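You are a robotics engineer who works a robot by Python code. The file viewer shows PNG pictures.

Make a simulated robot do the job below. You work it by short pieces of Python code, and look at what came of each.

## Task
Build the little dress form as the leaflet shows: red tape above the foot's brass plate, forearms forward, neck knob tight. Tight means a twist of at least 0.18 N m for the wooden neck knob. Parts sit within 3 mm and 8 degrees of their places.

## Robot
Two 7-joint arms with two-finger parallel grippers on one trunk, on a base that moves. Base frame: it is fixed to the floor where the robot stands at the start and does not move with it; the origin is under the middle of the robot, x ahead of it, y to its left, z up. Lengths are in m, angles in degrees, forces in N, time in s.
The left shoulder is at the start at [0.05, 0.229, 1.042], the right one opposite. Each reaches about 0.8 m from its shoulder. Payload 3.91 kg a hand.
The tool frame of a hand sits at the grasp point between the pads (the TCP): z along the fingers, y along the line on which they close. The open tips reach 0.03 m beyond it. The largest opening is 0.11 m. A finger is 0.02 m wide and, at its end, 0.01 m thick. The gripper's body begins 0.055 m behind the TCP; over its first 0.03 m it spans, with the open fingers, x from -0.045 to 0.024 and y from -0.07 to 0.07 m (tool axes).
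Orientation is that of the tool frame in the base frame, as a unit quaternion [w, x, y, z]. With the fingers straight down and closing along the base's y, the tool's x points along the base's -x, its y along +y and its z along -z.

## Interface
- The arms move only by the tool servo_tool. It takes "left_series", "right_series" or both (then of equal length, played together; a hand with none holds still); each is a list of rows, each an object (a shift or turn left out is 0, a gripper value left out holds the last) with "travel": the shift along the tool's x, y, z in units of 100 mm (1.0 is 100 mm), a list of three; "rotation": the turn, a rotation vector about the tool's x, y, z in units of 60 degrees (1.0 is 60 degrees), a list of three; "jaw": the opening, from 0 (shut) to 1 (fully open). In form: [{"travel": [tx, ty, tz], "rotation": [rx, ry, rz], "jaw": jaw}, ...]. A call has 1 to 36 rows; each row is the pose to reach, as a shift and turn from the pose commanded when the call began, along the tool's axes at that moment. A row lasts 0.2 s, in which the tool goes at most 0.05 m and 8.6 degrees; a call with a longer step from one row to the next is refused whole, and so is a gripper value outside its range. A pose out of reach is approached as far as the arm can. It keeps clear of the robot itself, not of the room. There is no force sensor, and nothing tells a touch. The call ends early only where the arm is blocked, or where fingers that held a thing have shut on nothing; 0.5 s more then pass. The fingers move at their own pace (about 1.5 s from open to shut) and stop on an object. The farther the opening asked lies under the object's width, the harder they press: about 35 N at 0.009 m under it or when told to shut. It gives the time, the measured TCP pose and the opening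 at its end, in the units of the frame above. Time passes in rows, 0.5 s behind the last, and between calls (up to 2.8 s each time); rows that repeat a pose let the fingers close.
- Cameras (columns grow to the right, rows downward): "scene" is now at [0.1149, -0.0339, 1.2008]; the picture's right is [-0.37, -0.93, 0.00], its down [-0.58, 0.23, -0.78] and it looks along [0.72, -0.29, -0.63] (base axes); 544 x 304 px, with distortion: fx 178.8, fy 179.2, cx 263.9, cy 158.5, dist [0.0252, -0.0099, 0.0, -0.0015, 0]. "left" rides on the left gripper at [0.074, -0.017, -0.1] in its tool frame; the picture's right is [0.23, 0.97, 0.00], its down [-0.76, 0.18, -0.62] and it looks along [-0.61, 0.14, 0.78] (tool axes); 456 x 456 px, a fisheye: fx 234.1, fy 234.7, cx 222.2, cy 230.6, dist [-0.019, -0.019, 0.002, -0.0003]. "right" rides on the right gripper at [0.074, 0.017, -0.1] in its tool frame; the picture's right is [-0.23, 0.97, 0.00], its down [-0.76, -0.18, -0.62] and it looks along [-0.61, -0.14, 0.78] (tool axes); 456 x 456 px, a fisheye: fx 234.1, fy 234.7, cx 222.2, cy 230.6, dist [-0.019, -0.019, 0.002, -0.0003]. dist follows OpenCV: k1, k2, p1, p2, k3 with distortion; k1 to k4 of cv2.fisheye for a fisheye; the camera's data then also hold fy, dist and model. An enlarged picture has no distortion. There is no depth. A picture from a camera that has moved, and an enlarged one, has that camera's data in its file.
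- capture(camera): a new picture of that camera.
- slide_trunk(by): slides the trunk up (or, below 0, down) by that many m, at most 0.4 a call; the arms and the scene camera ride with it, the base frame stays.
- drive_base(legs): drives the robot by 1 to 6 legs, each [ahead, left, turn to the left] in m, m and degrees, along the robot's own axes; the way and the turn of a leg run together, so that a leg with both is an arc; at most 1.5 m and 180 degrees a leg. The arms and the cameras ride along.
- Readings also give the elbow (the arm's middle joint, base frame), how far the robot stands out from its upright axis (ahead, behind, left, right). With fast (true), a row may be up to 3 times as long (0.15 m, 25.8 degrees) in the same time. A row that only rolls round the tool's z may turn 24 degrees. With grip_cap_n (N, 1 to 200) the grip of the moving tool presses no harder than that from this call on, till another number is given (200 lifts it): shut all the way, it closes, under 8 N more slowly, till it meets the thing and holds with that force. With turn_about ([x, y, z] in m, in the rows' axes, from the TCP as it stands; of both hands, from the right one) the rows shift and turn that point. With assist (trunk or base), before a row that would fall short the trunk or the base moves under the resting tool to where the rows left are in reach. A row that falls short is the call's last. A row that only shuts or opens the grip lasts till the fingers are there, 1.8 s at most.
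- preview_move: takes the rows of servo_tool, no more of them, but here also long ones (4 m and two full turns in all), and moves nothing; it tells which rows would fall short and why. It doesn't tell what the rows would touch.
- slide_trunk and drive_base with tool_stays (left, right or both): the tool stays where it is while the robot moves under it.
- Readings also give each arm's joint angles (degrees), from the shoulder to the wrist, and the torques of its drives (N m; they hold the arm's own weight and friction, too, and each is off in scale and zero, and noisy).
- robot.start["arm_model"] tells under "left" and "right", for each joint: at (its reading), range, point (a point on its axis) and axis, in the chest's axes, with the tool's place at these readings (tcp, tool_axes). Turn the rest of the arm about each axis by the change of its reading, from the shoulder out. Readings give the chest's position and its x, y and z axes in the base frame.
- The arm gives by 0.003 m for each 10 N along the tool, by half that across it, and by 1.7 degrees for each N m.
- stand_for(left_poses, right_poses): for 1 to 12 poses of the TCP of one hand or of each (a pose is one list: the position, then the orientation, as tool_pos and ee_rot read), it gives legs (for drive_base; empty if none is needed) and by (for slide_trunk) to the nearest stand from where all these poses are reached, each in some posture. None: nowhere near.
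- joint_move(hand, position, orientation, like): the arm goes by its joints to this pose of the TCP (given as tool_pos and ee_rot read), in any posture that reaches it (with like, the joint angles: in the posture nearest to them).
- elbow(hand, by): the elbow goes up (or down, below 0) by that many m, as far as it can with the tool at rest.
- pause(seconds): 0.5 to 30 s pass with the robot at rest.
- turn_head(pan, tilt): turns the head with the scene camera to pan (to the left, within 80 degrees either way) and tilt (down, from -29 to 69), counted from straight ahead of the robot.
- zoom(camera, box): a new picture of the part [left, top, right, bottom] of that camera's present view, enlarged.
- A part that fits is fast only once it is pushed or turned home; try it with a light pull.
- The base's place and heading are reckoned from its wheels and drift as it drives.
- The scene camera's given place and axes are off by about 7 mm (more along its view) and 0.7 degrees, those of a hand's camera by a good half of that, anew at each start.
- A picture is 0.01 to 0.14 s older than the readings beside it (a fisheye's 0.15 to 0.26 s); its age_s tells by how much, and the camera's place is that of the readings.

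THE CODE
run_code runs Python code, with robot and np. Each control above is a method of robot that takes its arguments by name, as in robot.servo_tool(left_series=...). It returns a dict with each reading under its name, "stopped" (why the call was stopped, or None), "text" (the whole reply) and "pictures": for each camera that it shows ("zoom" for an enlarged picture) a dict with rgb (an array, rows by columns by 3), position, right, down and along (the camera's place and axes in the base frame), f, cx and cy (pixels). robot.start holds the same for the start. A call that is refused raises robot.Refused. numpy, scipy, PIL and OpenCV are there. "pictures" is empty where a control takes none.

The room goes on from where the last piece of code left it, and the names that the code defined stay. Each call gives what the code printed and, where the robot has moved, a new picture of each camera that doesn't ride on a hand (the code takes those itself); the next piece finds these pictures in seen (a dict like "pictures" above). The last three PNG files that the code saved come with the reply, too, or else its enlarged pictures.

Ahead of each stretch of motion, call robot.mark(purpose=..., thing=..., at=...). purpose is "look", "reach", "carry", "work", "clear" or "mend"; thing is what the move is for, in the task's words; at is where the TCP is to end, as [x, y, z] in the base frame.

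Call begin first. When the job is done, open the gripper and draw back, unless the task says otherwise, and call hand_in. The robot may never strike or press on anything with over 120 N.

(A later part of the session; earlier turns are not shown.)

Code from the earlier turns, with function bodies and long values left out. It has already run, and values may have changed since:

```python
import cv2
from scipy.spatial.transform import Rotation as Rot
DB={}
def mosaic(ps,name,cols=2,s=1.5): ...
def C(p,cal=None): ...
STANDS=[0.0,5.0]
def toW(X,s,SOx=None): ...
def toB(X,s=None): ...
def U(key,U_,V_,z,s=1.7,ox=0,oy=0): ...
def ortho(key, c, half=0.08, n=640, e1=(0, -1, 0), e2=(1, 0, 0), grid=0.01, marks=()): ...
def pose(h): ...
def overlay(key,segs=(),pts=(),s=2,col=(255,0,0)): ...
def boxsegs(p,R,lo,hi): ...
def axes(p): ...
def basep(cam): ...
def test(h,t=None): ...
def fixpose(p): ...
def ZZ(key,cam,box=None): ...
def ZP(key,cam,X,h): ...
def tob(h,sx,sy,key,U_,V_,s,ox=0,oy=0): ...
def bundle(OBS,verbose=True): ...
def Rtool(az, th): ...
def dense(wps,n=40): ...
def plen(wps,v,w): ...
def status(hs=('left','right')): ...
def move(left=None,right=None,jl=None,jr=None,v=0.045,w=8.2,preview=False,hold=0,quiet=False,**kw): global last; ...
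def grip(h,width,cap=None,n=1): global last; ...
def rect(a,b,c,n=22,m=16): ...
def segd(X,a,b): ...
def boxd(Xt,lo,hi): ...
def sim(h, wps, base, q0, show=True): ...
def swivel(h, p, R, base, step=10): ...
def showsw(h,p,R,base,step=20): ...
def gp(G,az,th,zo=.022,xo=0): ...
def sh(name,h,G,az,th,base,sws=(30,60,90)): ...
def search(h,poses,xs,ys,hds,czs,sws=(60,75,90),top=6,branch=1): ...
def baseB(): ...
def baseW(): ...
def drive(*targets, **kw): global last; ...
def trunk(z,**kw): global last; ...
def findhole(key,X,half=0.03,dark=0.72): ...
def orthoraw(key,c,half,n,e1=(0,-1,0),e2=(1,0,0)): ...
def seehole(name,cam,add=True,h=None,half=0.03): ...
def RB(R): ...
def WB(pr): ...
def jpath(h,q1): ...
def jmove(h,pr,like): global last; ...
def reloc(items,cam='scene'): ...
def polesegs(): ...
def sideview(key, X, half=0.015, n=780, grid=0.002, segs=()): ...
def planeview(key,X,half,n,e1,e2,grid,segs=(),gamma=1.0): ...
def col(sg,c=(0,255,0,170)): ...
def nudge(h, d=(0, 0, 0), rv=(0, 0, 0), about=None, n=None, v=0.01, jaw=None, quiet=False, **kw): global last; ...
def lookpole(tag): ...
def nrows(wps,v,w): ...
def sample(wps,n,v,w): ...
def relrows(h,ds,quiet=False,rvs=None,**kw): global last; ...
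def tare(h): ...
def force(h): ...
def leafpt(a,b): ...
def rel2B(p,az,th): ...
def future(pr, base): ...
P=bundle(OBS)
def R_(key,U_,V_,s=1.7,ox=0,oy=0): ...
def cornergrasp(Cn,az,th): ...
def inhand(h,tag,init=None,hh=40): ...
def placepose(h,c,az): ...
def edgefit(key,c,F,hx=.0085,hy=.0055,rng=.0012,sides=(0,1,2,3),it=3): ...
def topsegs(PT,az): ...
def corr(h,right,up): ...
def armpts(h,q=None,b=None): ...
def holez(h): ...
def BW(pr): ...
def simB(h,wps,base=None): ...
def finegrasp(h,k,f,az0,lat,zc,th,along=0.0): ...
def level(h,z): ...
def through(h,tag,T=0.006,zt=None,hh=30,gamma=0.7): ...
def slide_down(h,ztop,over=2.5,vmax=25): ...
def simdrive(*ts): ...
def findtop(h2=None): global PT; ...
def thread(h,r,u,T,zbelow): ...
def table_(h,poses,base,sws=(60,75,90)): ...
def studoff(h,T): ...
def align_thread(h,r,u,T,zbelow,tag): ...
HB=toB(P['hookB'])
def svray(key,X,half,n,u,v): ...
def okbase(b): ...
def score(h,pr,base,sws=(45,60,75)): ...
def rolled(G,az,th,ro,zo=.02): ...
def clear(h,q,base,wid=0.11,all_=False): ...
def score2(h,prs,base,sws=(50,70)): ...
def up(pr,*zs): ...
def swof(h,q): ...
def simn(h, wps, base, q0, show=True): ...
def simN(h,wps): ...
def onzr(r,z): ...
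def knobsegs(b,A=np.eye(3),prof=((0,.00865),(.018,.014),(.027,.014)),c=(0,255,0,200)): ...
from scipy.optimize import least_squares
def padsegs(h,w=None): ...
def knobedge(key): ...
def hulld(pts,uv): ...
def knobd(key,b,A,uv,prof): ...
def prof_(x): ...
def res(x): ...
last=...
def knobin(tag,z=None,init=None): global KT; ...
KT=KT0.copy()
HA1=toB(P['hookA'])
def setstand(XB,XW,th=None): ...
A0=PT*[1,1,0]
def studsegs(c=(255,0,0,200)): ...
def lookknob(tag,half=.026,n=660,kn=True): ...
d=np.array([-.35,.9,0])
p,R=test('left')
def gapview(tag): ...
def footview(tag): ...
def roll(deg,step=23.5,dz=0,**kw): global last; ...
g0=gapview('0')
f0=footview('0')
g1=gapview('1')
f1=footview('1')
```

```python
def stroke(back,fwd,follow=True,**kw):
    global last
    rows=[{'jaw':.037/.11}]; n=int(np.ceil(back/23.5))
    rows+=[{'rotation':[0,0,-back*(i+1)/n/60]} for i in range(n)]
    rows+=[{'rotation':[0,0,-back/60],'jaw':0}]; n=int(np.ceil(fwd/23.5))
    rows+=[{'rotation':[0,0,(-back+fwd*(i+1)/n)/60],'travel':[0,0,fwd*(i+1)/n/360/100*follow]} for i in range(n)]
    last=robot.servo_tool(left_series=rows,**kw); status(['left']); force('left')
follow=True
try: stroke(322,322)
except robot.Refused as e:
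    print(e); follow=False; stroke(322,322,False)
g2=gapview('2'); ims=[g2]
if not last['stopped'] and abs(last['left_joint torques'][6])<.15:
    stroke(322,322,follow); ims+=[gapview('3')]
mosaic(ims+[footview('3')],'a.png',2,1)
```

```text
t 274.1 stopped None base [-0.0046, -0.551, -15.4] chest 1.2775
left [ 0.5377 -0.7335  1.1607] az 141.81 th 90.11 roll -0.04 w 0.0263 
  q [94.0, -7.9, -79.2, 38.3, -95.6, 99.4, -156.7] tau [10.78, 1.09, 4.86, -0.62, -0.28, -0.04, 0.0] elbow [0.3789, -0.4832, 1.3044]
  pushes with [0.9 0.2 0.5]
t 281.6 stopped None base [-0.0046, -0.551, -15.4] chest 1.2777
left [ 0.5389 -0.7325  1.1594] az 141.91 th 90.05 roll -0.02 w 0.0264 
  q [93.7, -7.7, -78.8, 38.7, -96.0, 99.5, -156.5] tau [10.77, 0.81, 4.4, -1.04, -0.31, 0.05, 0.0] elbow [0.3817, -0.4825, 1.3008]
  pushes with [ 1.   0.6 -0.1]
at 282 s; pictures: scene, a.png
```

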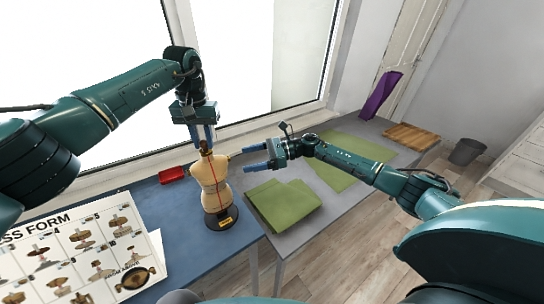

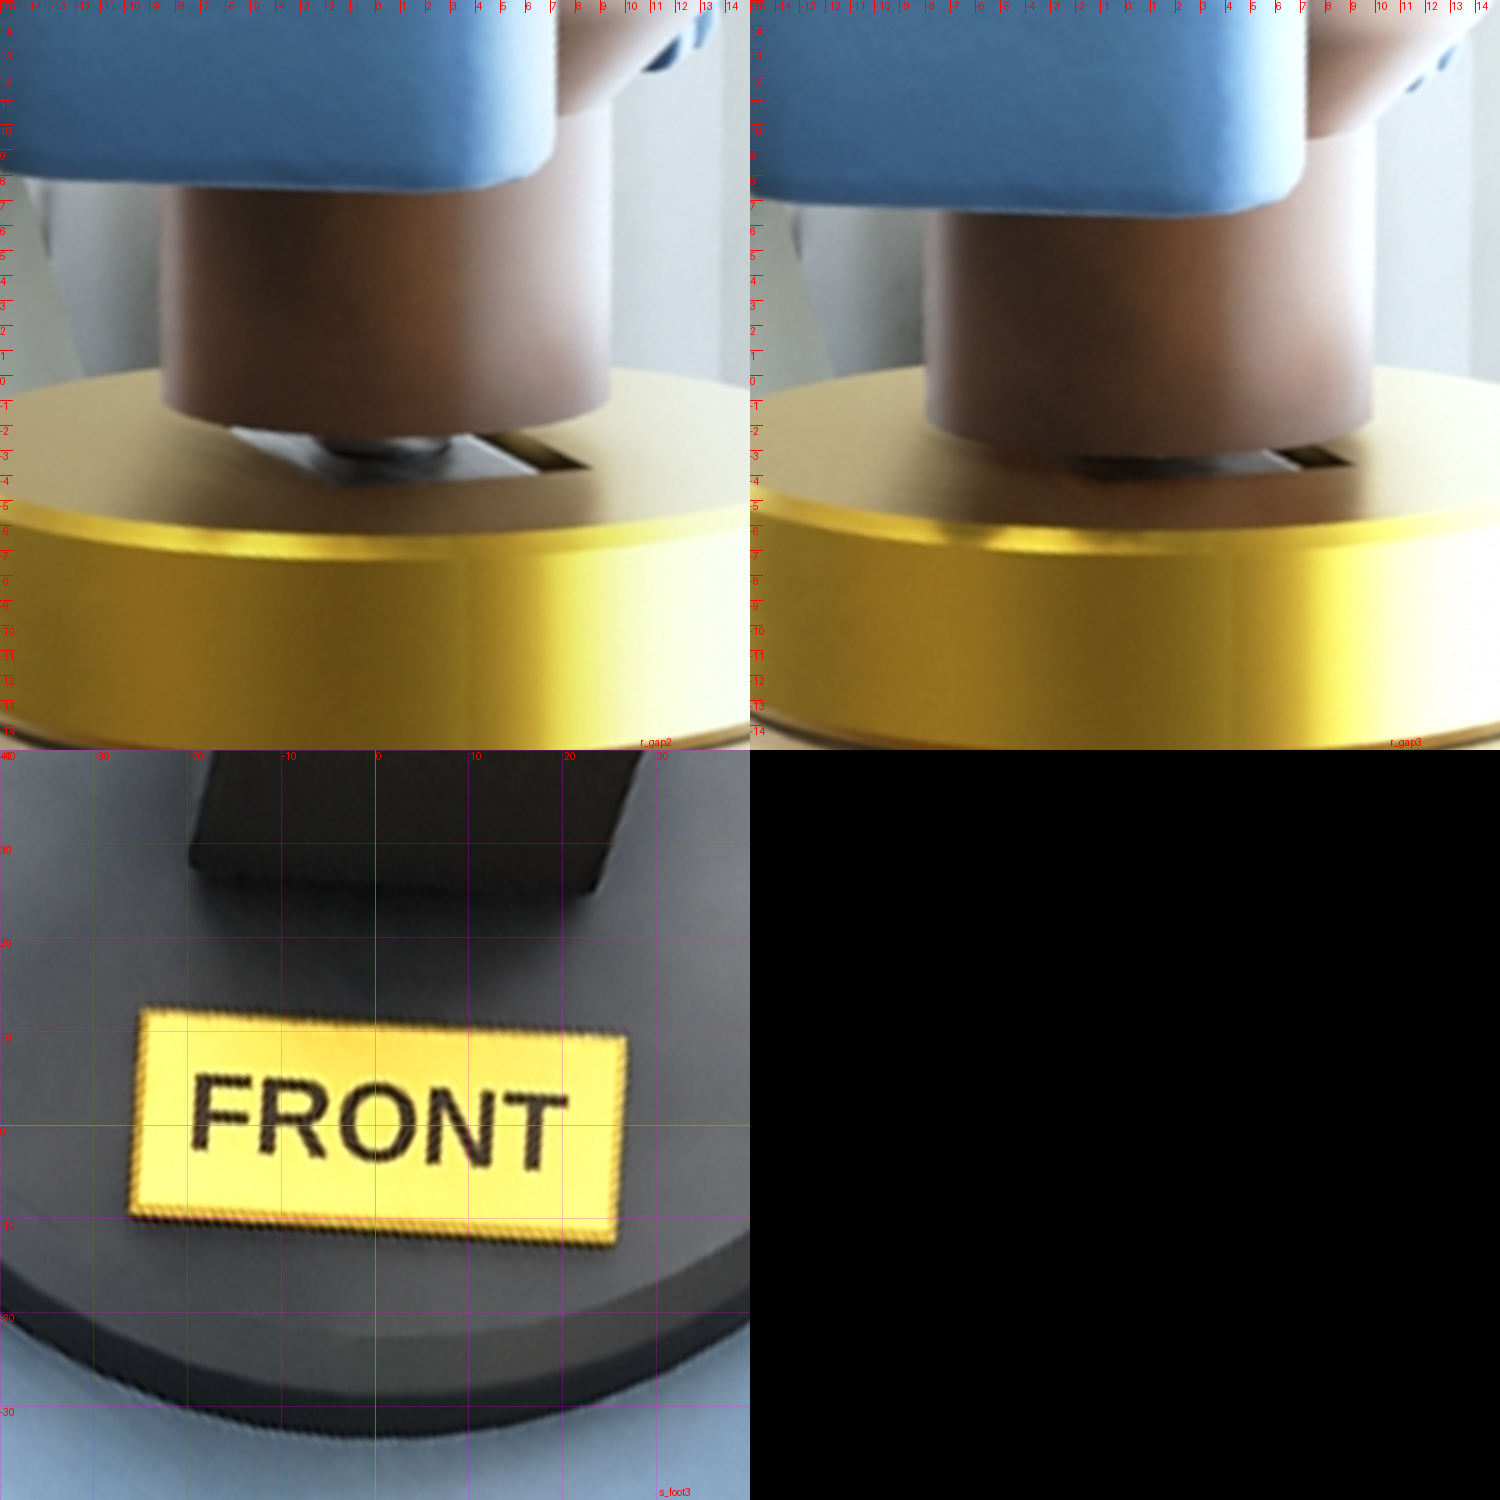

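```python
XF=toB(np.mean([P[n] for n in('F1','F2','F3','F4')],0))
def footimg(key): return cv2.cvtColor(orthoraw(key,XF,.035,280,np.array([0,-1.,0]),np.array([1.,0,0])),cv2.COLOR_RGB2GRAY).astype(np.float32)
FI0=footimg('s_foot0'); FW=np.eye(2,3,dtype=np.float32)
def footturn():
    global FW
    ZP('s_footn','scene',XF,14)
    cc,FW=cv2.findTransformECC(FI0,footimg('s_footn'),FW.copy(),cv2.MOTION_EUCLIDEAN,(3,200,1e-6),None,9); a=np.degrees(np.arctan2(FW[1,0],FW[0,0])); return a,cc
back=322; rows=[{'jaw':.037/.11}]+[{'rotation':[0,0,-back*(i+1)/14/60]} for i in range(14)]+[{'rotation':[0,0,-back/60],'jaw':0}]
rows+=[{'rotation':[0,0,(-back+8)/60],'travel':[0,0,.05]}]+[{'rotation':[0,0,(-back+8+23*(i+1))/60],'travel':[0,0,.05]} for i in range(4)]
last=robot.servo_tool(left_series=rows,grip_cap_n=16); status(['left']); force('left')
LOG=[]; ang=100
def rec():
    a,cc=footturn(); LOG.append((ang,last['left_joint torques'][6],last['left_joint angles'][6],round(float(a),2),round(cc,3))); print(LOG[-1]); return LOG[-1]
def step(d,dz=0,**kw):
    global last,ang
    n=int(np.ceil(abs(d)/12))
    last=robot.servo_tool(left_series=[{'rotation':[0,0,d*(i+1)/n/60],'travel':[0,0,dz*(i+1)/n/100]} for i in range(n)],**kw); ang+=d; return rec()
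r=rec()
while ang<300 and not last['stopped'] and r[1]>-.085 and abs(r[3])<.3 and r[4]>.95: r=step(22)
force('left')
mosaic([gapview('4'),footview('4')],'a.png',2,1)
```

```text
t 287.4 stopped None base [-0.0046, -0.551, -15.4] chest 1.2795
left [ 0.5381 -0.7331  1.1589] az 4.21 th 89.82 roll 0.28 w 0.0267 
  q [90.8, -8.0, -71.8, 39.6, -103.6, 101.7, 65.9] tau [8.35, 1.21, 3.46, -0.14, -0.14, 0.04, -0.03] elbow [0.3809, -0.4854, 1.289]
  pushes with [ 0.   0.4 -4.6]
(100, -0.03, 65.9, -0.01, 0.999)
(122, 0.0, 43.4, 0.01, 0.999)
(144, 0.11, 21.9, 0.0, 0.999)
(166, 0.03, -0.3, 0.0, 1.0)
(188, 0.0, -22.4, 0.0, 1.0)
(210, 0.05, -44.5, 0.01, 1.0)
(232, 0.01, -66.1, 0.01, 1.0)
(254, 0.01, -88.2, -0.0, 0.999)
(276, 0.01, -109.7, -0.0, 0.999)
(298, -0.01, -132.1, 0.02, 0.999)
(320, -0.04, -153.9, 0.01, 1.0)
  pushes with [ 1.   0.8 -3.4]
at 295 s; pictures: scene, a.png
```

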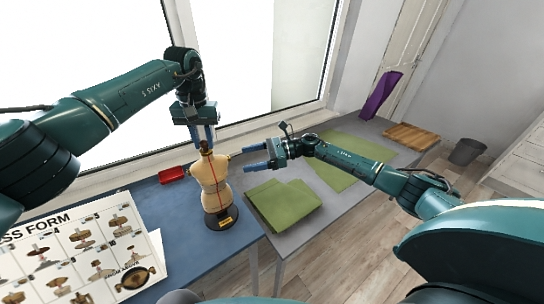

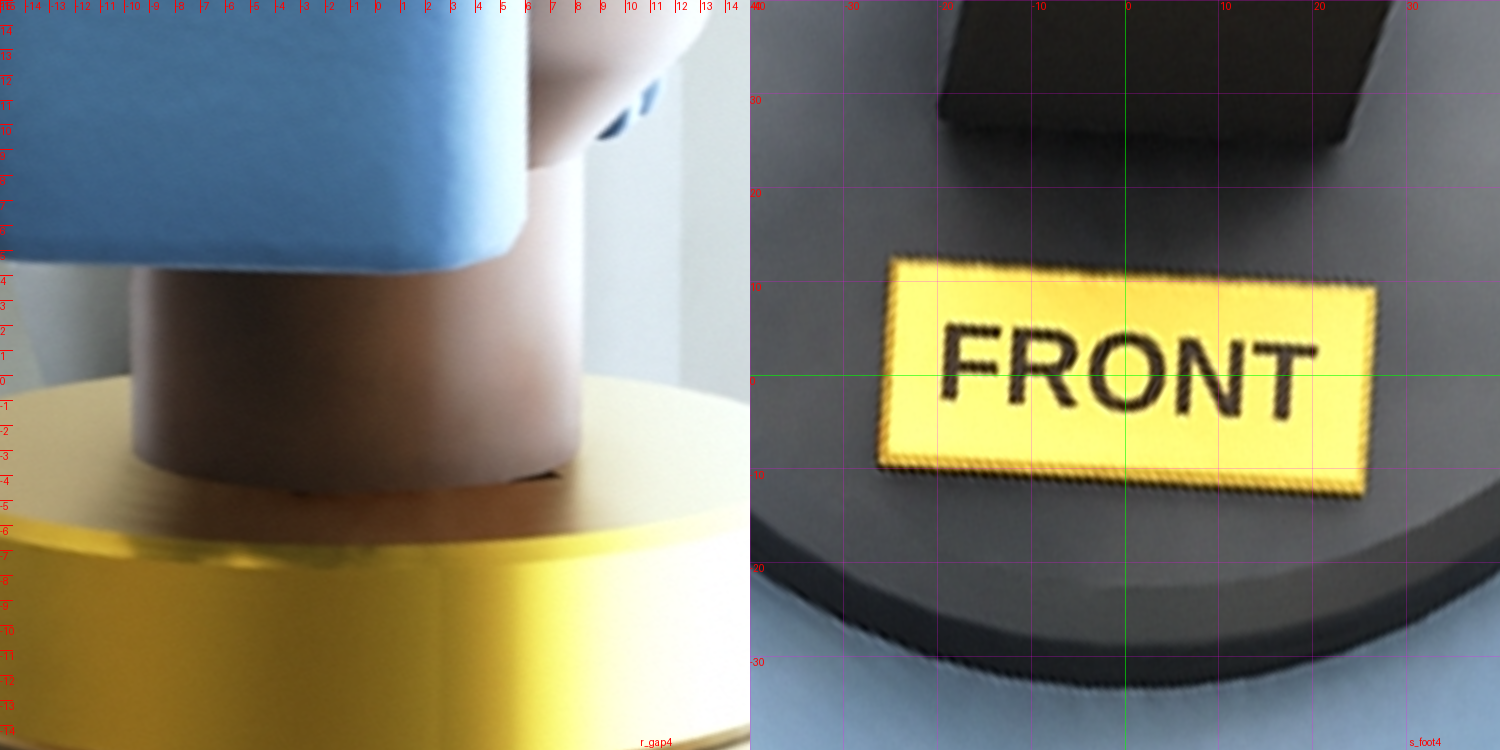

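```python
back=210; rows=[{'jaw':.037/.11}]+[{'rotation':[0,0,-back*(i+1)/9/60],'travel':[0,0,-.06*(i+1)/9]} for i in range(9)]+[{'rotation':[0,0,-back/60],'travel':[0,0,-.06],'jaw':0}]
rows+=[{'rotation':[0,0,(-back+4)/60],'travel':[0,0,.02]},{'rotation':[0,0,(-back+15)/60],'travel':[0,0,.02]}]
last=robot.servo_tool(left_series=rows,grip_cap_n=20); status(['left']); force('left')
ang=15; r=rec()
while ang<190 and not last['stopped'] and r[1]>-.085 and abs(r[3])<.3 and r[4]>.95: r=step(15)
force('left')
mosaic([gapview('5'),footview('5')],'a.png',2,1)
```

```text
t 299.6 stopped None base [-0.0046, -0.551, -15.4] chest 1.2775
left [ 0.5373 -0.7336  1.1604] az -20.77 th 89.59 roll 0.03 w 0.0263 
  q [92.1, -8.3, -74.0, 38.6, -101.3, 101.1, 40.5] tau [5.15, 1.33, 2.37, -0.75, -0.28, -0.1, -0.01] elbow [0.3802, -0.4829, 1.2951]
  pushes with [  1.    0.1 -10.9]
(15, -0.01, 40.5, 0.01, 1.0)
(30, -0.03, 25.8, 0.0, 1.0)
(45, 0.08, 10.5, -0.0, 0.999)
(60, -0.01, -4.5, -0.02, 1.0)
(75, 0.08, -19.8, 0.02, 0.999)
(90, -0.03, -34.2, 0.02, 1.0)
(105, -0.05, -49.0, 0.02, 0.999)
(120, -0.05, -64.0, 0.01, 1.0)
(135, -0.01, -79.0, 0.01, 0.999)
(150, -0.05, -93.8, 0.02, 1.0)
(165, -0.11, -109.0, 0.02, 1.0)
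  pushes with [ 0.6  1.9 -8.8]
at 308 s; pictures: scene, a.png
```

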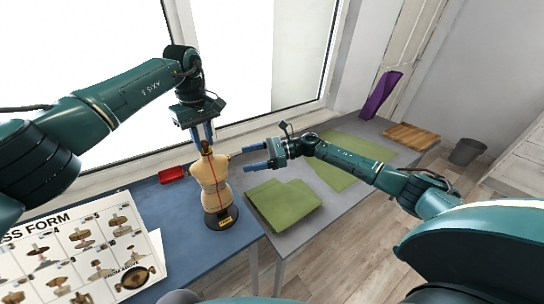

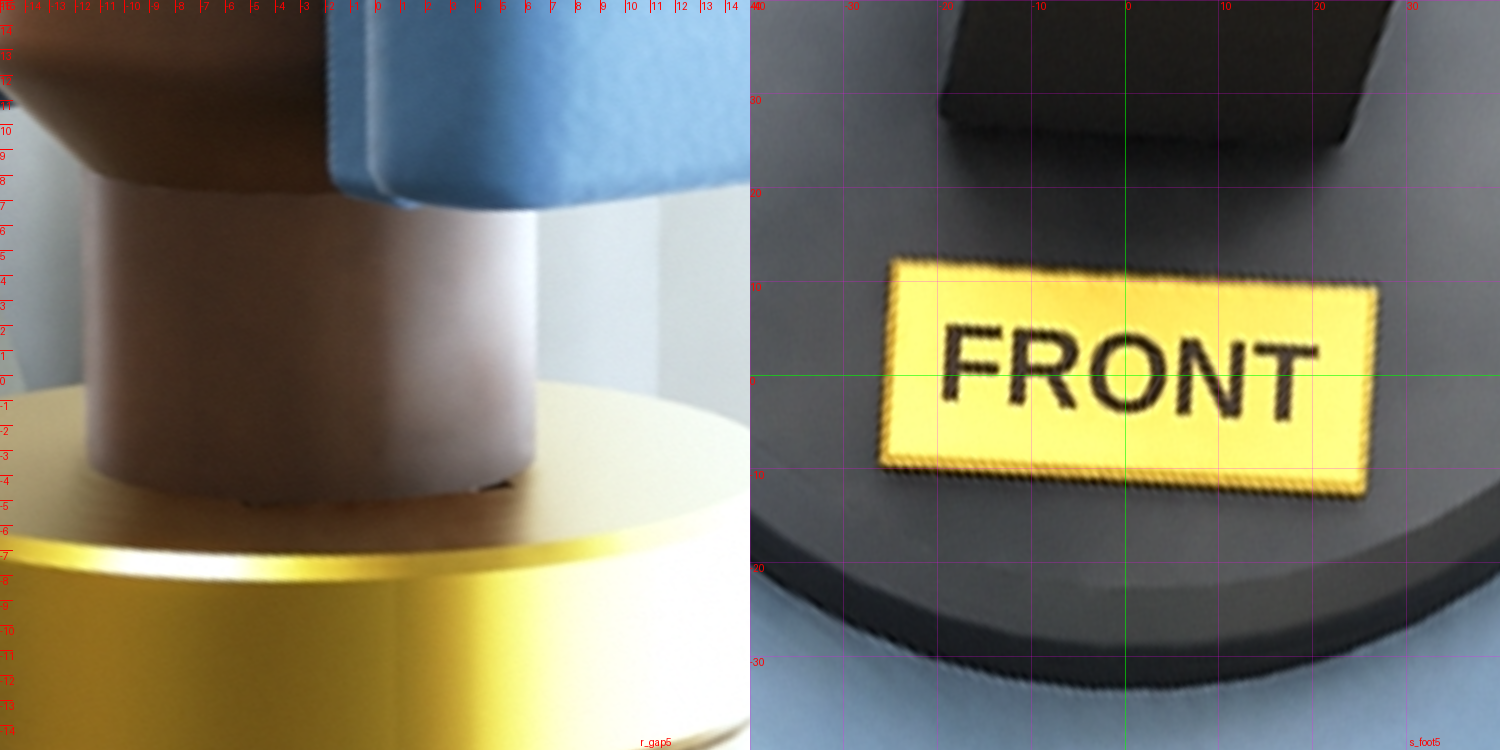

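```python
print([robot.capture(camera='scene').get('left_joint torques',[None]*7)[6] for i in range(5)])
while r[2]>-150 and not last['stopped'] and r[1]>-.25 and abs(r[3])<.3 and r[4]>.95: r=step(15)
force('left')
ZP('s65','scene',A0+[0,0,.96],52)
mosaic([gapview('6'),footview('6')],'a.png',2,1); mosaic([C('s65')],'b.png',1,2)
```

```text
[None, None, None, None, None]
(180, -0.07, -124.2, 0.03, 0.999)
(195, -0.1, -138.9, 0.03, 0.999)
(210, -0.22, -153.9, 0.03, 1.0)
  pushes with [ 0.5  1.  -5.2]
at 310 s; pictures: scene, a.png, b.png
```

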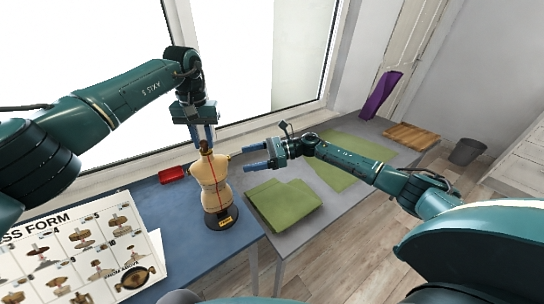

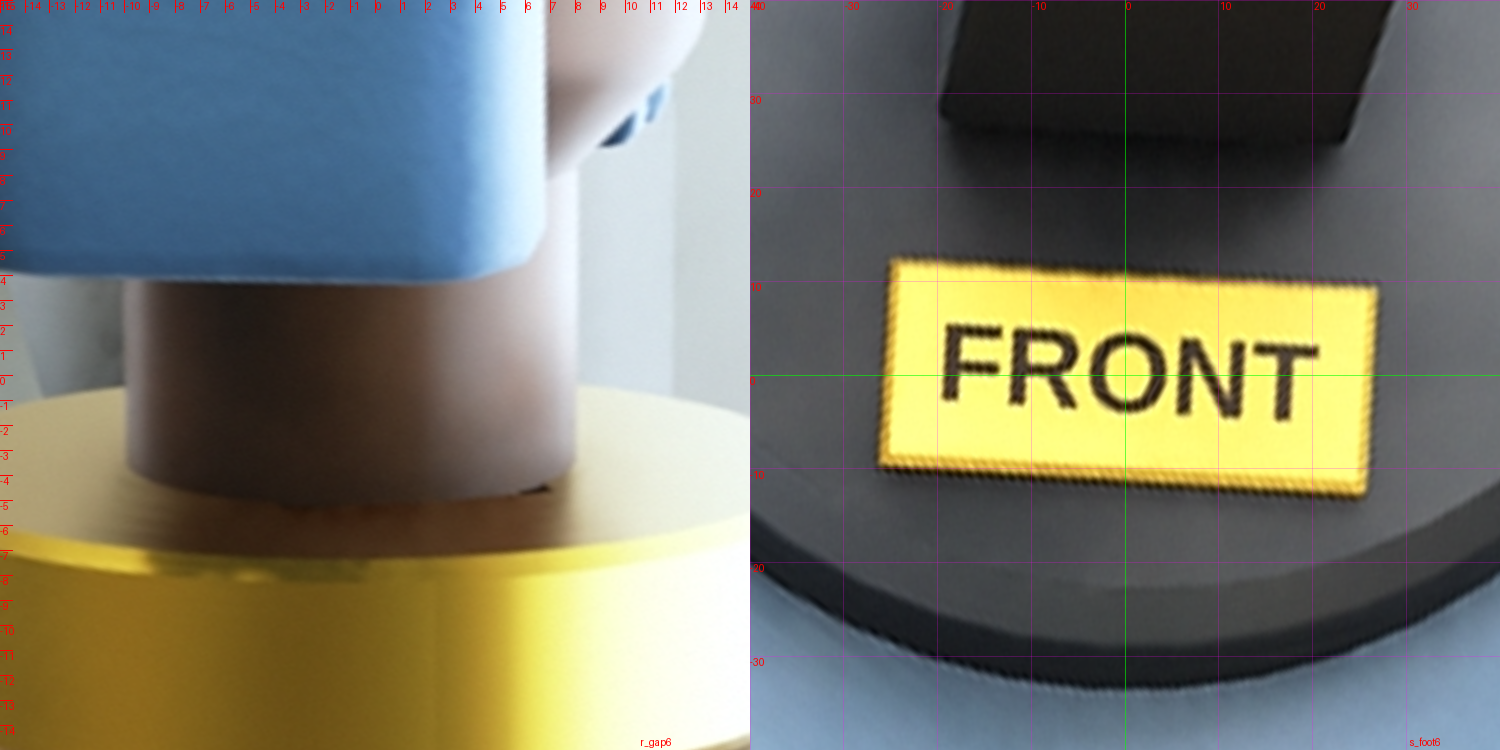

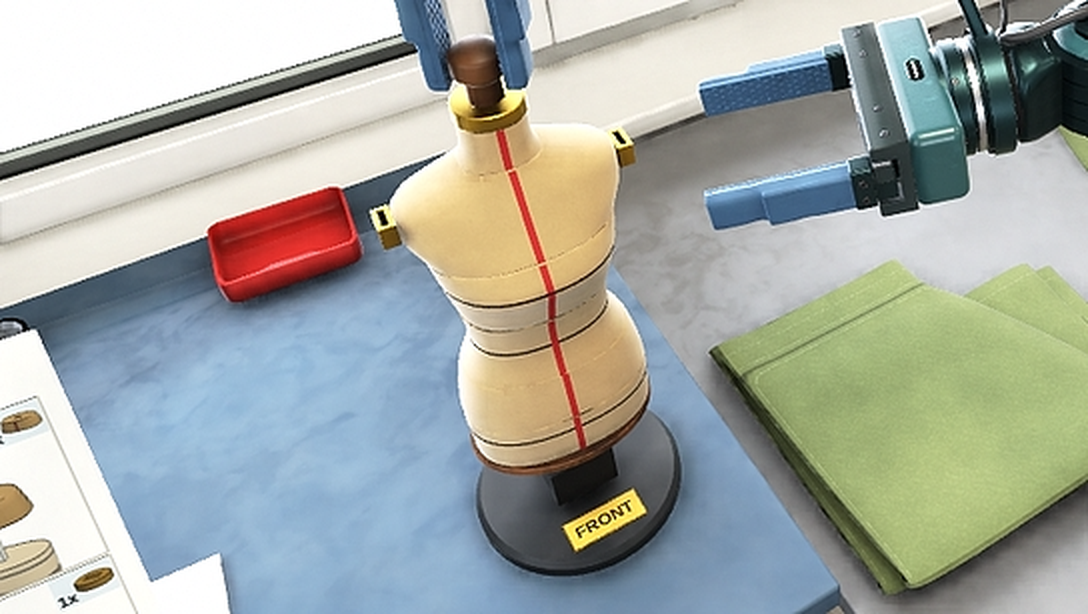

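```python
def avg(n=5):
    global last
    v=[]
    for i in range(n): last=robot.pause(seconds=.5); v.append(last['left_joint torques'][6])
    print(v,'mean %.3f'%np.mean(v)); return np.mean(v)
avg(5); force('left'); status(['left'])
print('free turning',np.mean([x[1] for x in LOG[:11]]),np.std([x[1] for x in LOG[:11]]))
```

```text
[-0.21, -0.11, -0.23, -0.13, -0.08] mean -0.152
  pushes with [ 0.2  0.6 -5.7]
t 312.8 stopped None base [-0.0046, -0.551, -15.4] chest 1.2759
left [ 0.5384 -0.734   1.1574] az 144.30 th 90.39 roll -0.13 w 0.0264 
  q [93.8, -7.6, -79.2, 38.9, -95.7, 98.9, -154.0] tau [7.64, 0.91, 3.34, -0.5, -0.17, 0.11, -0.08] elbow [0.3798, -0.4825, 1.2997]
free turning 0.012727272727272728 0.03886828786623991
at 313 s; pictures: scene
```

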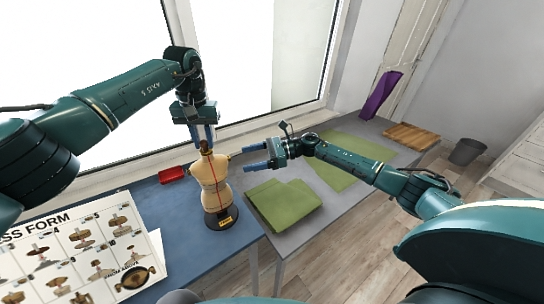

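```python
back=164; rows=[{'jaw':.037/.11}]+[{'rotation':[0,0,-back*(i+1)/7/60],'travel':[0,0,-.07*(i+1)/7]} for i in range(7)]+[{'rotation':[0,0,-back/60],'travel':[0,0,-.07],'jaw':0}]
rows+=[{'rotation':[0,0,(-back+2)/60],'travel':[0,0,.02]},{'rotation':[0,0,(-back+15)/60],'travel':[0,0,.02]}]
last=robot.servo_tool(left_series=rows,grip_cap_n=40); status(['left']); force('left')
ang=15; r=rec()
while ang<160 and not last['stopped'] and (LOG[-1][1]+LOG[-2][1])/2>-.27 and r[1]>-.34 and abs(r[3])<.3 and r[4]>.95: r=step(15)
force('left')
mosaic([gapview('7'),footview('7')],'a.png',2,1)
```

```text
t 316.4 stopped None base [-0.0046, -0.551, -15.4] chest 1.2778
left [ 0.5384 -0.7337  1.159 ] az -66.31 th 89.54 roll -0.07 w 0.026 
  q [92.6, -8.0, -75.7, 38.5, -99.4, 100.3, -4.9] tau [4.55, 0.9, 1.74, -0.56, -0.11, 0.3, -0.21] elbow [0.3805, -0.4842, 1.2962]
  pushes with [ -0.6   1.3 -12. ]
(15, -0.21, -4.9, 0.03, 0.999)
(30, -0.35, -19.9, 0.05, 0.999)
  pushes with [ -0.6  -0.1 -12.2]
at 317 s; pictures: scene, a.png
```

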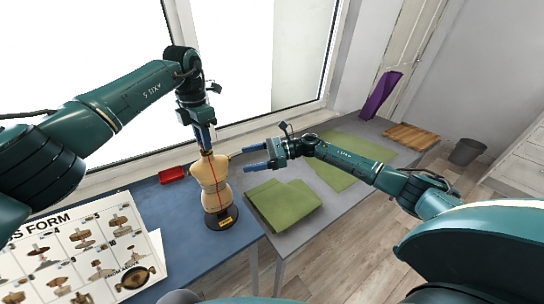

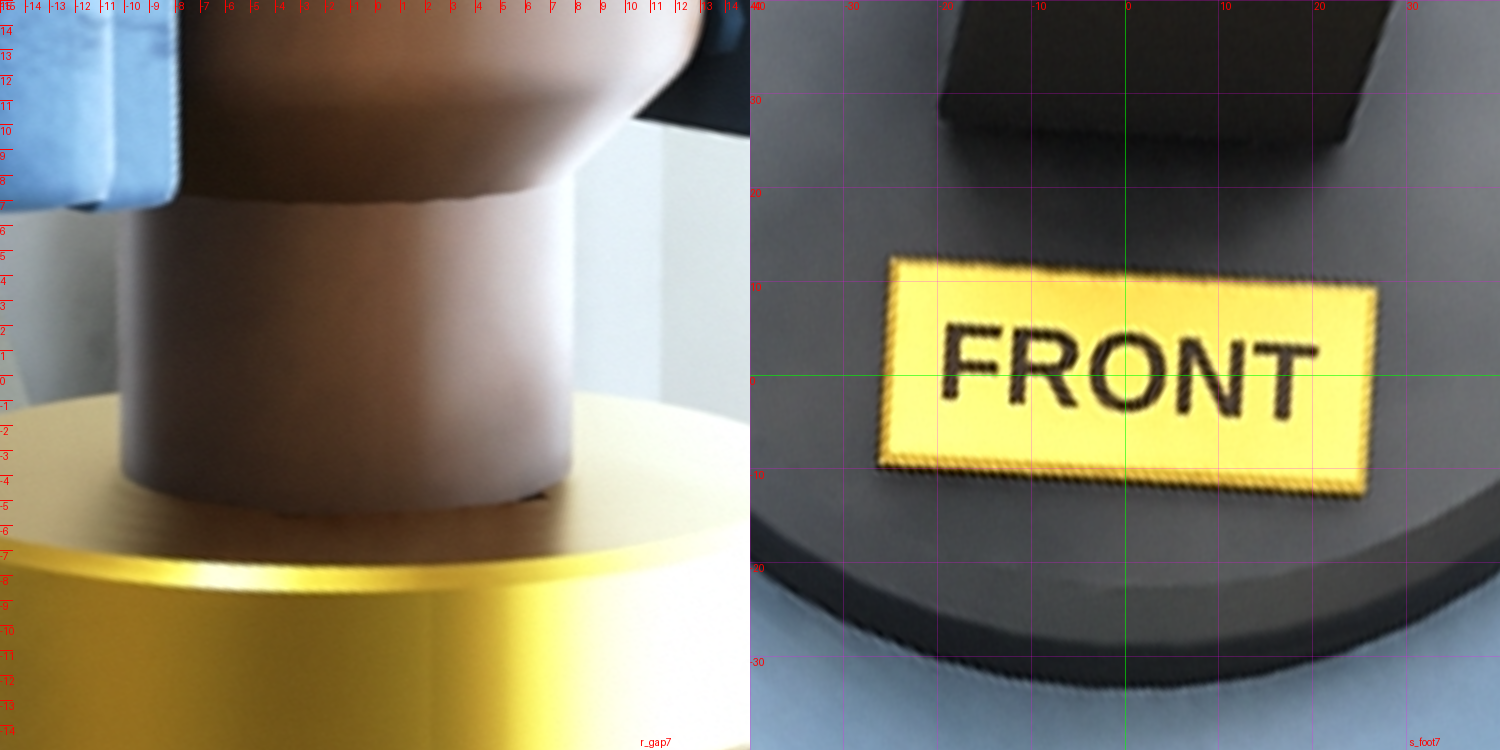

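```python
avg(4); force('left'); print(footturn())
```

```text
[-0.33, -0.22, -0.21, -0.15] mean -0.228
  pushes with [ -0.9   0.5 -11.3]
(np.float32(0.06104904), 0.9994568095978912)
at 319 s; pictures: scene, 956_zoom.png
```

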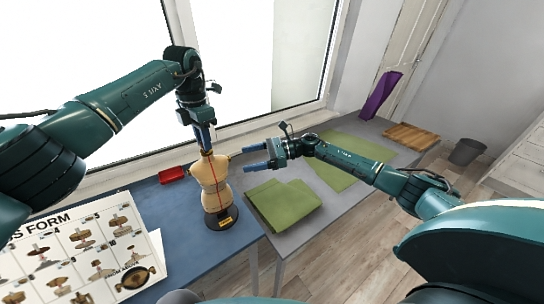

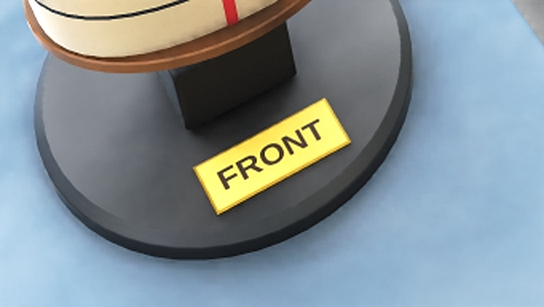

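```python
r=step(12); avg(3); force('left'); print(footturn())
mosaic([gapview('8'),footview('8')],'a.png',2,1)
```

```text
(42, -0.4, -32.0, 0.08, 0.999)
[-0.33, -0.3, -0.21] mean -0.280
  pushes with [ -0.6   0.5 -11.4]
(np.float32(0.07998167), 0.9995450262253612)
at 321 s; pictures: scene, a.png
```

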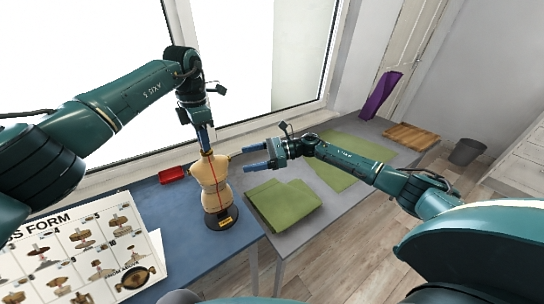

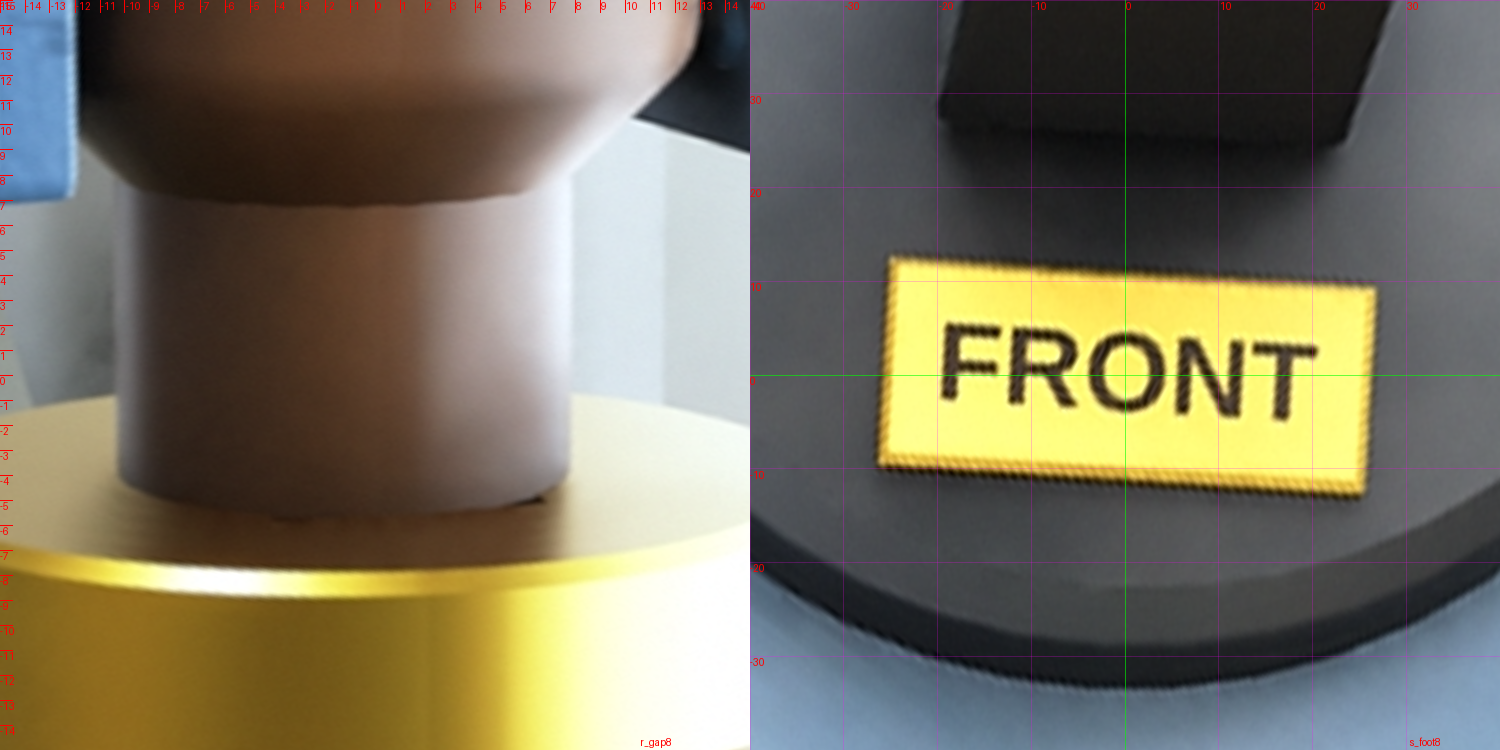

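```python
HB2=toB(P['hookB']); ZP('r66_hB','right',HB2,14); ZP('l66_hB','left',HB2,14)
HA21=toB(P['hookA'],[i for i,t in enumerate(STANDS) if t<=DB['l21_armA']['st']['t']][-1])
V=[('r63_hA',HA1),('l63_hA',HA1),('l21_armA',HA21),('r58_hB',HB),('l58_hB',HB),('r66_hB',HB2)]
mosaic([sideview(k_,X,.02,640,.004) for k_,X in V],'a.png',3,1)
mosaic([C('r63'),C('l63')],'b.png',2,1.6)
for k_,X in V: print(k_,C(k_)['position']-X)
```

```text
r63_hA [-0.226  -0.0768  0.4592]
l63_hA [-0.1796  0.2539  0.3893]
l21_armA [-0.0274  0.1606  0.1574]
r58_hB [-0.305   0.0455  0.4191]
l58_hB [-0.373   0.3503  0.5471]
r66_hB [-0.4163 -0.1609  0.3439]
at 321 s; pictures: a.png, b.png
```

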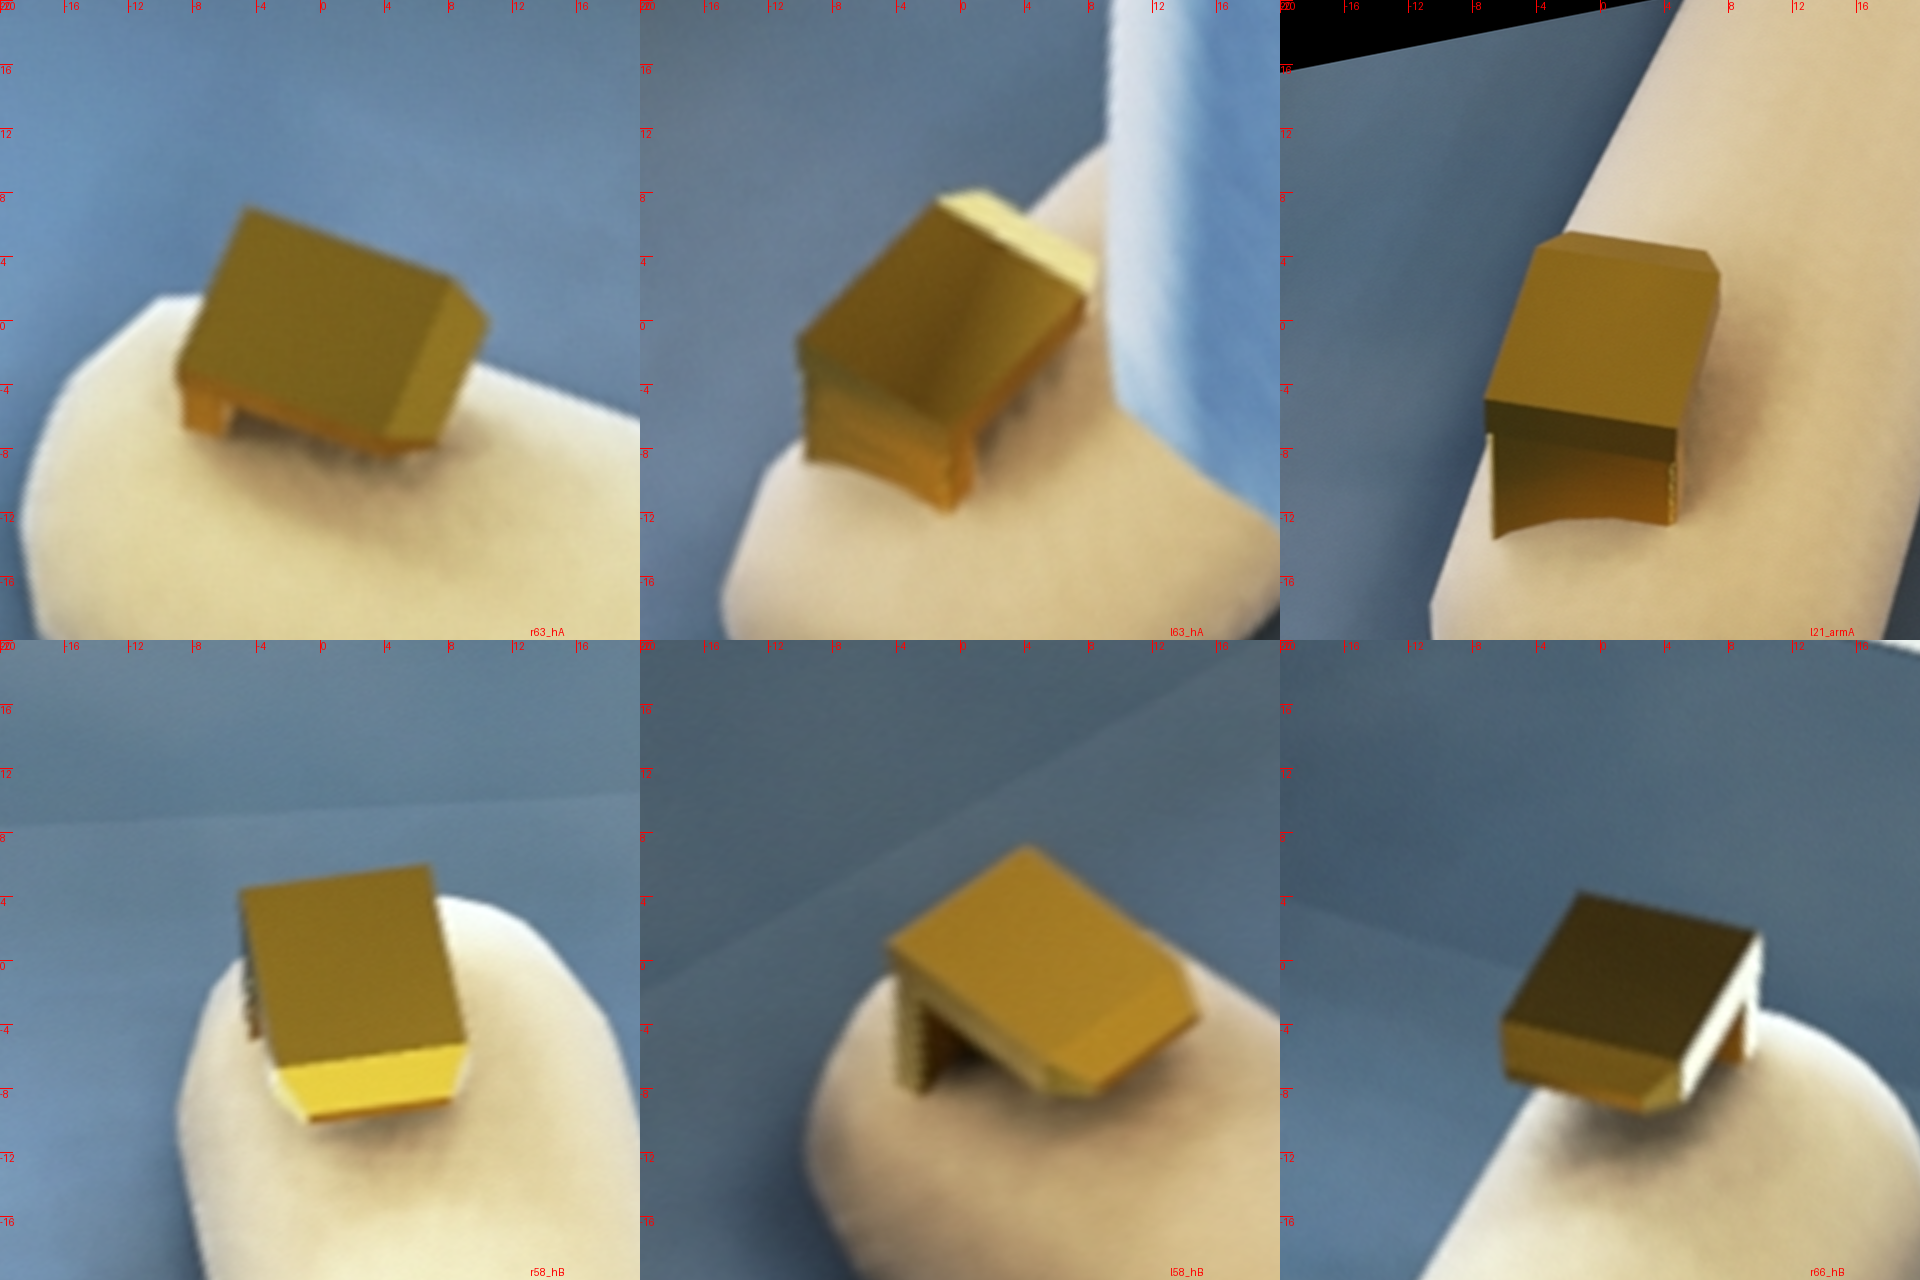

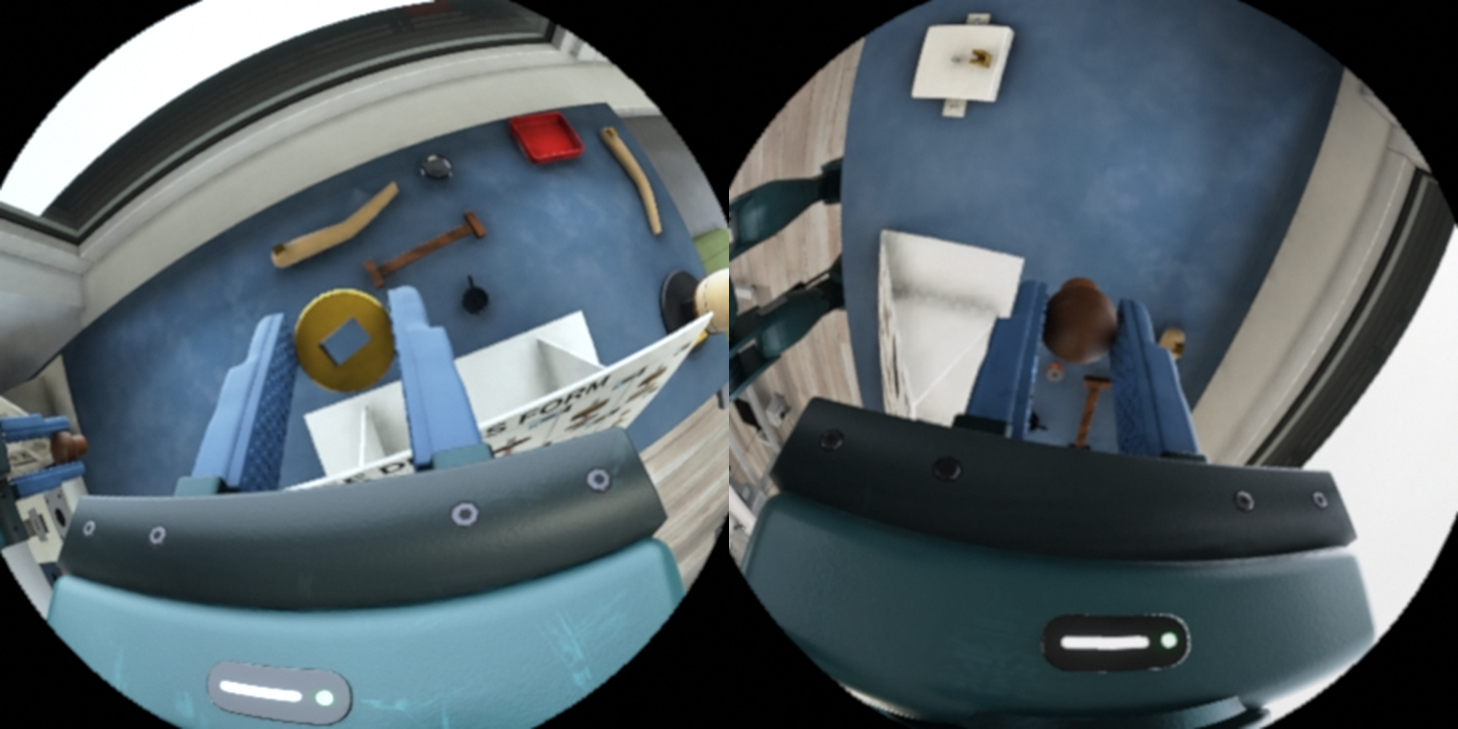

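```python
PK={'r63_hA':[(176,367),(247,206),(384,438),(453,280),(435,442),(488,320)],
'l63_hA':[(307,431),(157,339),(446,293),(296,201),(457,260),(341,190)],
'l21_armA':[(399,428),(205,398),(441,273),(255,246),(427,251),(288,231)],
'r58_hB':[(240,249),(431,224),(275,429),(467,403),(308,475),(452,457)],
'l58_hB':[(246,302),(389,204),(402,424),(543,325),(455,447),(560,372)],
'r66_hB':[(299,249),(479,293),(221,378),(401,421),(225,428),(362,460)]}
def stand_of(key): return [i for i,t in enumerate(STANDS) if t<=DB[key]['st']['t']][-1]
def hookpts(g):
    w,L1,L2,w2,e=np.array(g)/1000
    return np.array([[0,0,w/2],[0,0,-w/2],[L1,0,w/2],[L1,0,-w/2],[L2,-e,w2/2],[L2,-e,-w2/2]])
FA0=np.array([[0,-1,0],[0,0,1],[-1,0,0.]]).T; FB0=np.array([[-1,0,0],[0,0,1],[0,1,0.]]).T
RY={k_:[svray(k_,X,.02,640,*uv) for uv in PK[k_]] for k_,X in V}
def res(x):
    H=hookpts(x[:5]); out=[]
    for i,(k_,X) in enumerate(V):
        j=i//3; Fm=Rot.from_rotvec(np.radians(x[5+6*j:8+6*j])).as_matrix()@(FA0,FB0)[j]; o=P[('hookA','hookB')[j]]+x[8+6*j:11+6*j]/1000
        e=np.array([np.cross(toB(o+Fm@h,stand_of(k_))-r[0],r[1]) for h,r in zip(H,RY[k_])])*1000
        out+=[((e-e.mean(0))/.1).ravel(),e.mean(0)/1.0]
    return np.concatenate(out)
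s=least_squares(res,np.r_[12,14,17,9,1.1,np.zeros(12)]); print(s.x,np.sqrt((s.fun**2).mean()))
HG=s.x[:5]; HW={}
for j,nm in enumerate('AB'):
    Fm=Rot.from_rotvec(np.radians(s.x[5+6*j:8+6*j])).as_matrix()@(FA0,FB0)[j]; HW[nm]=(P['hook'+nm]+s.x[8+6*j:11+6*j]/1000,Fm)
    print(nm,HW[nm][0],'d az %.1f elev %.1f'%(np.degrees(np.arctan2(Fm[1,0],Fm[0,0])),np.degrees(np.arcsin(Fm[2,0]))),'s elev %.1f'%np.degrees(np.arcsin(Fm[2,2])))
```

```text
[12.0624 13.9335 16.9492  9.1129  1.0232 -0.405  -0.0083 -1.6054  0.3369
  7.5427 -0.3743 -0.0797 -0.6553  1.5314  4.1426 -2.3896  1.7388] 0.5495844963343149
A [ 0.893  -0.1602  0.8169] d az -91.6 elev 0.4 s elev -0.0
B [ 0.8827 -0.7654  0.817 ] d az -178.5 elev -0.7 s elev -0.1
at 321 s; pictures: none, as the robot has not moved
```

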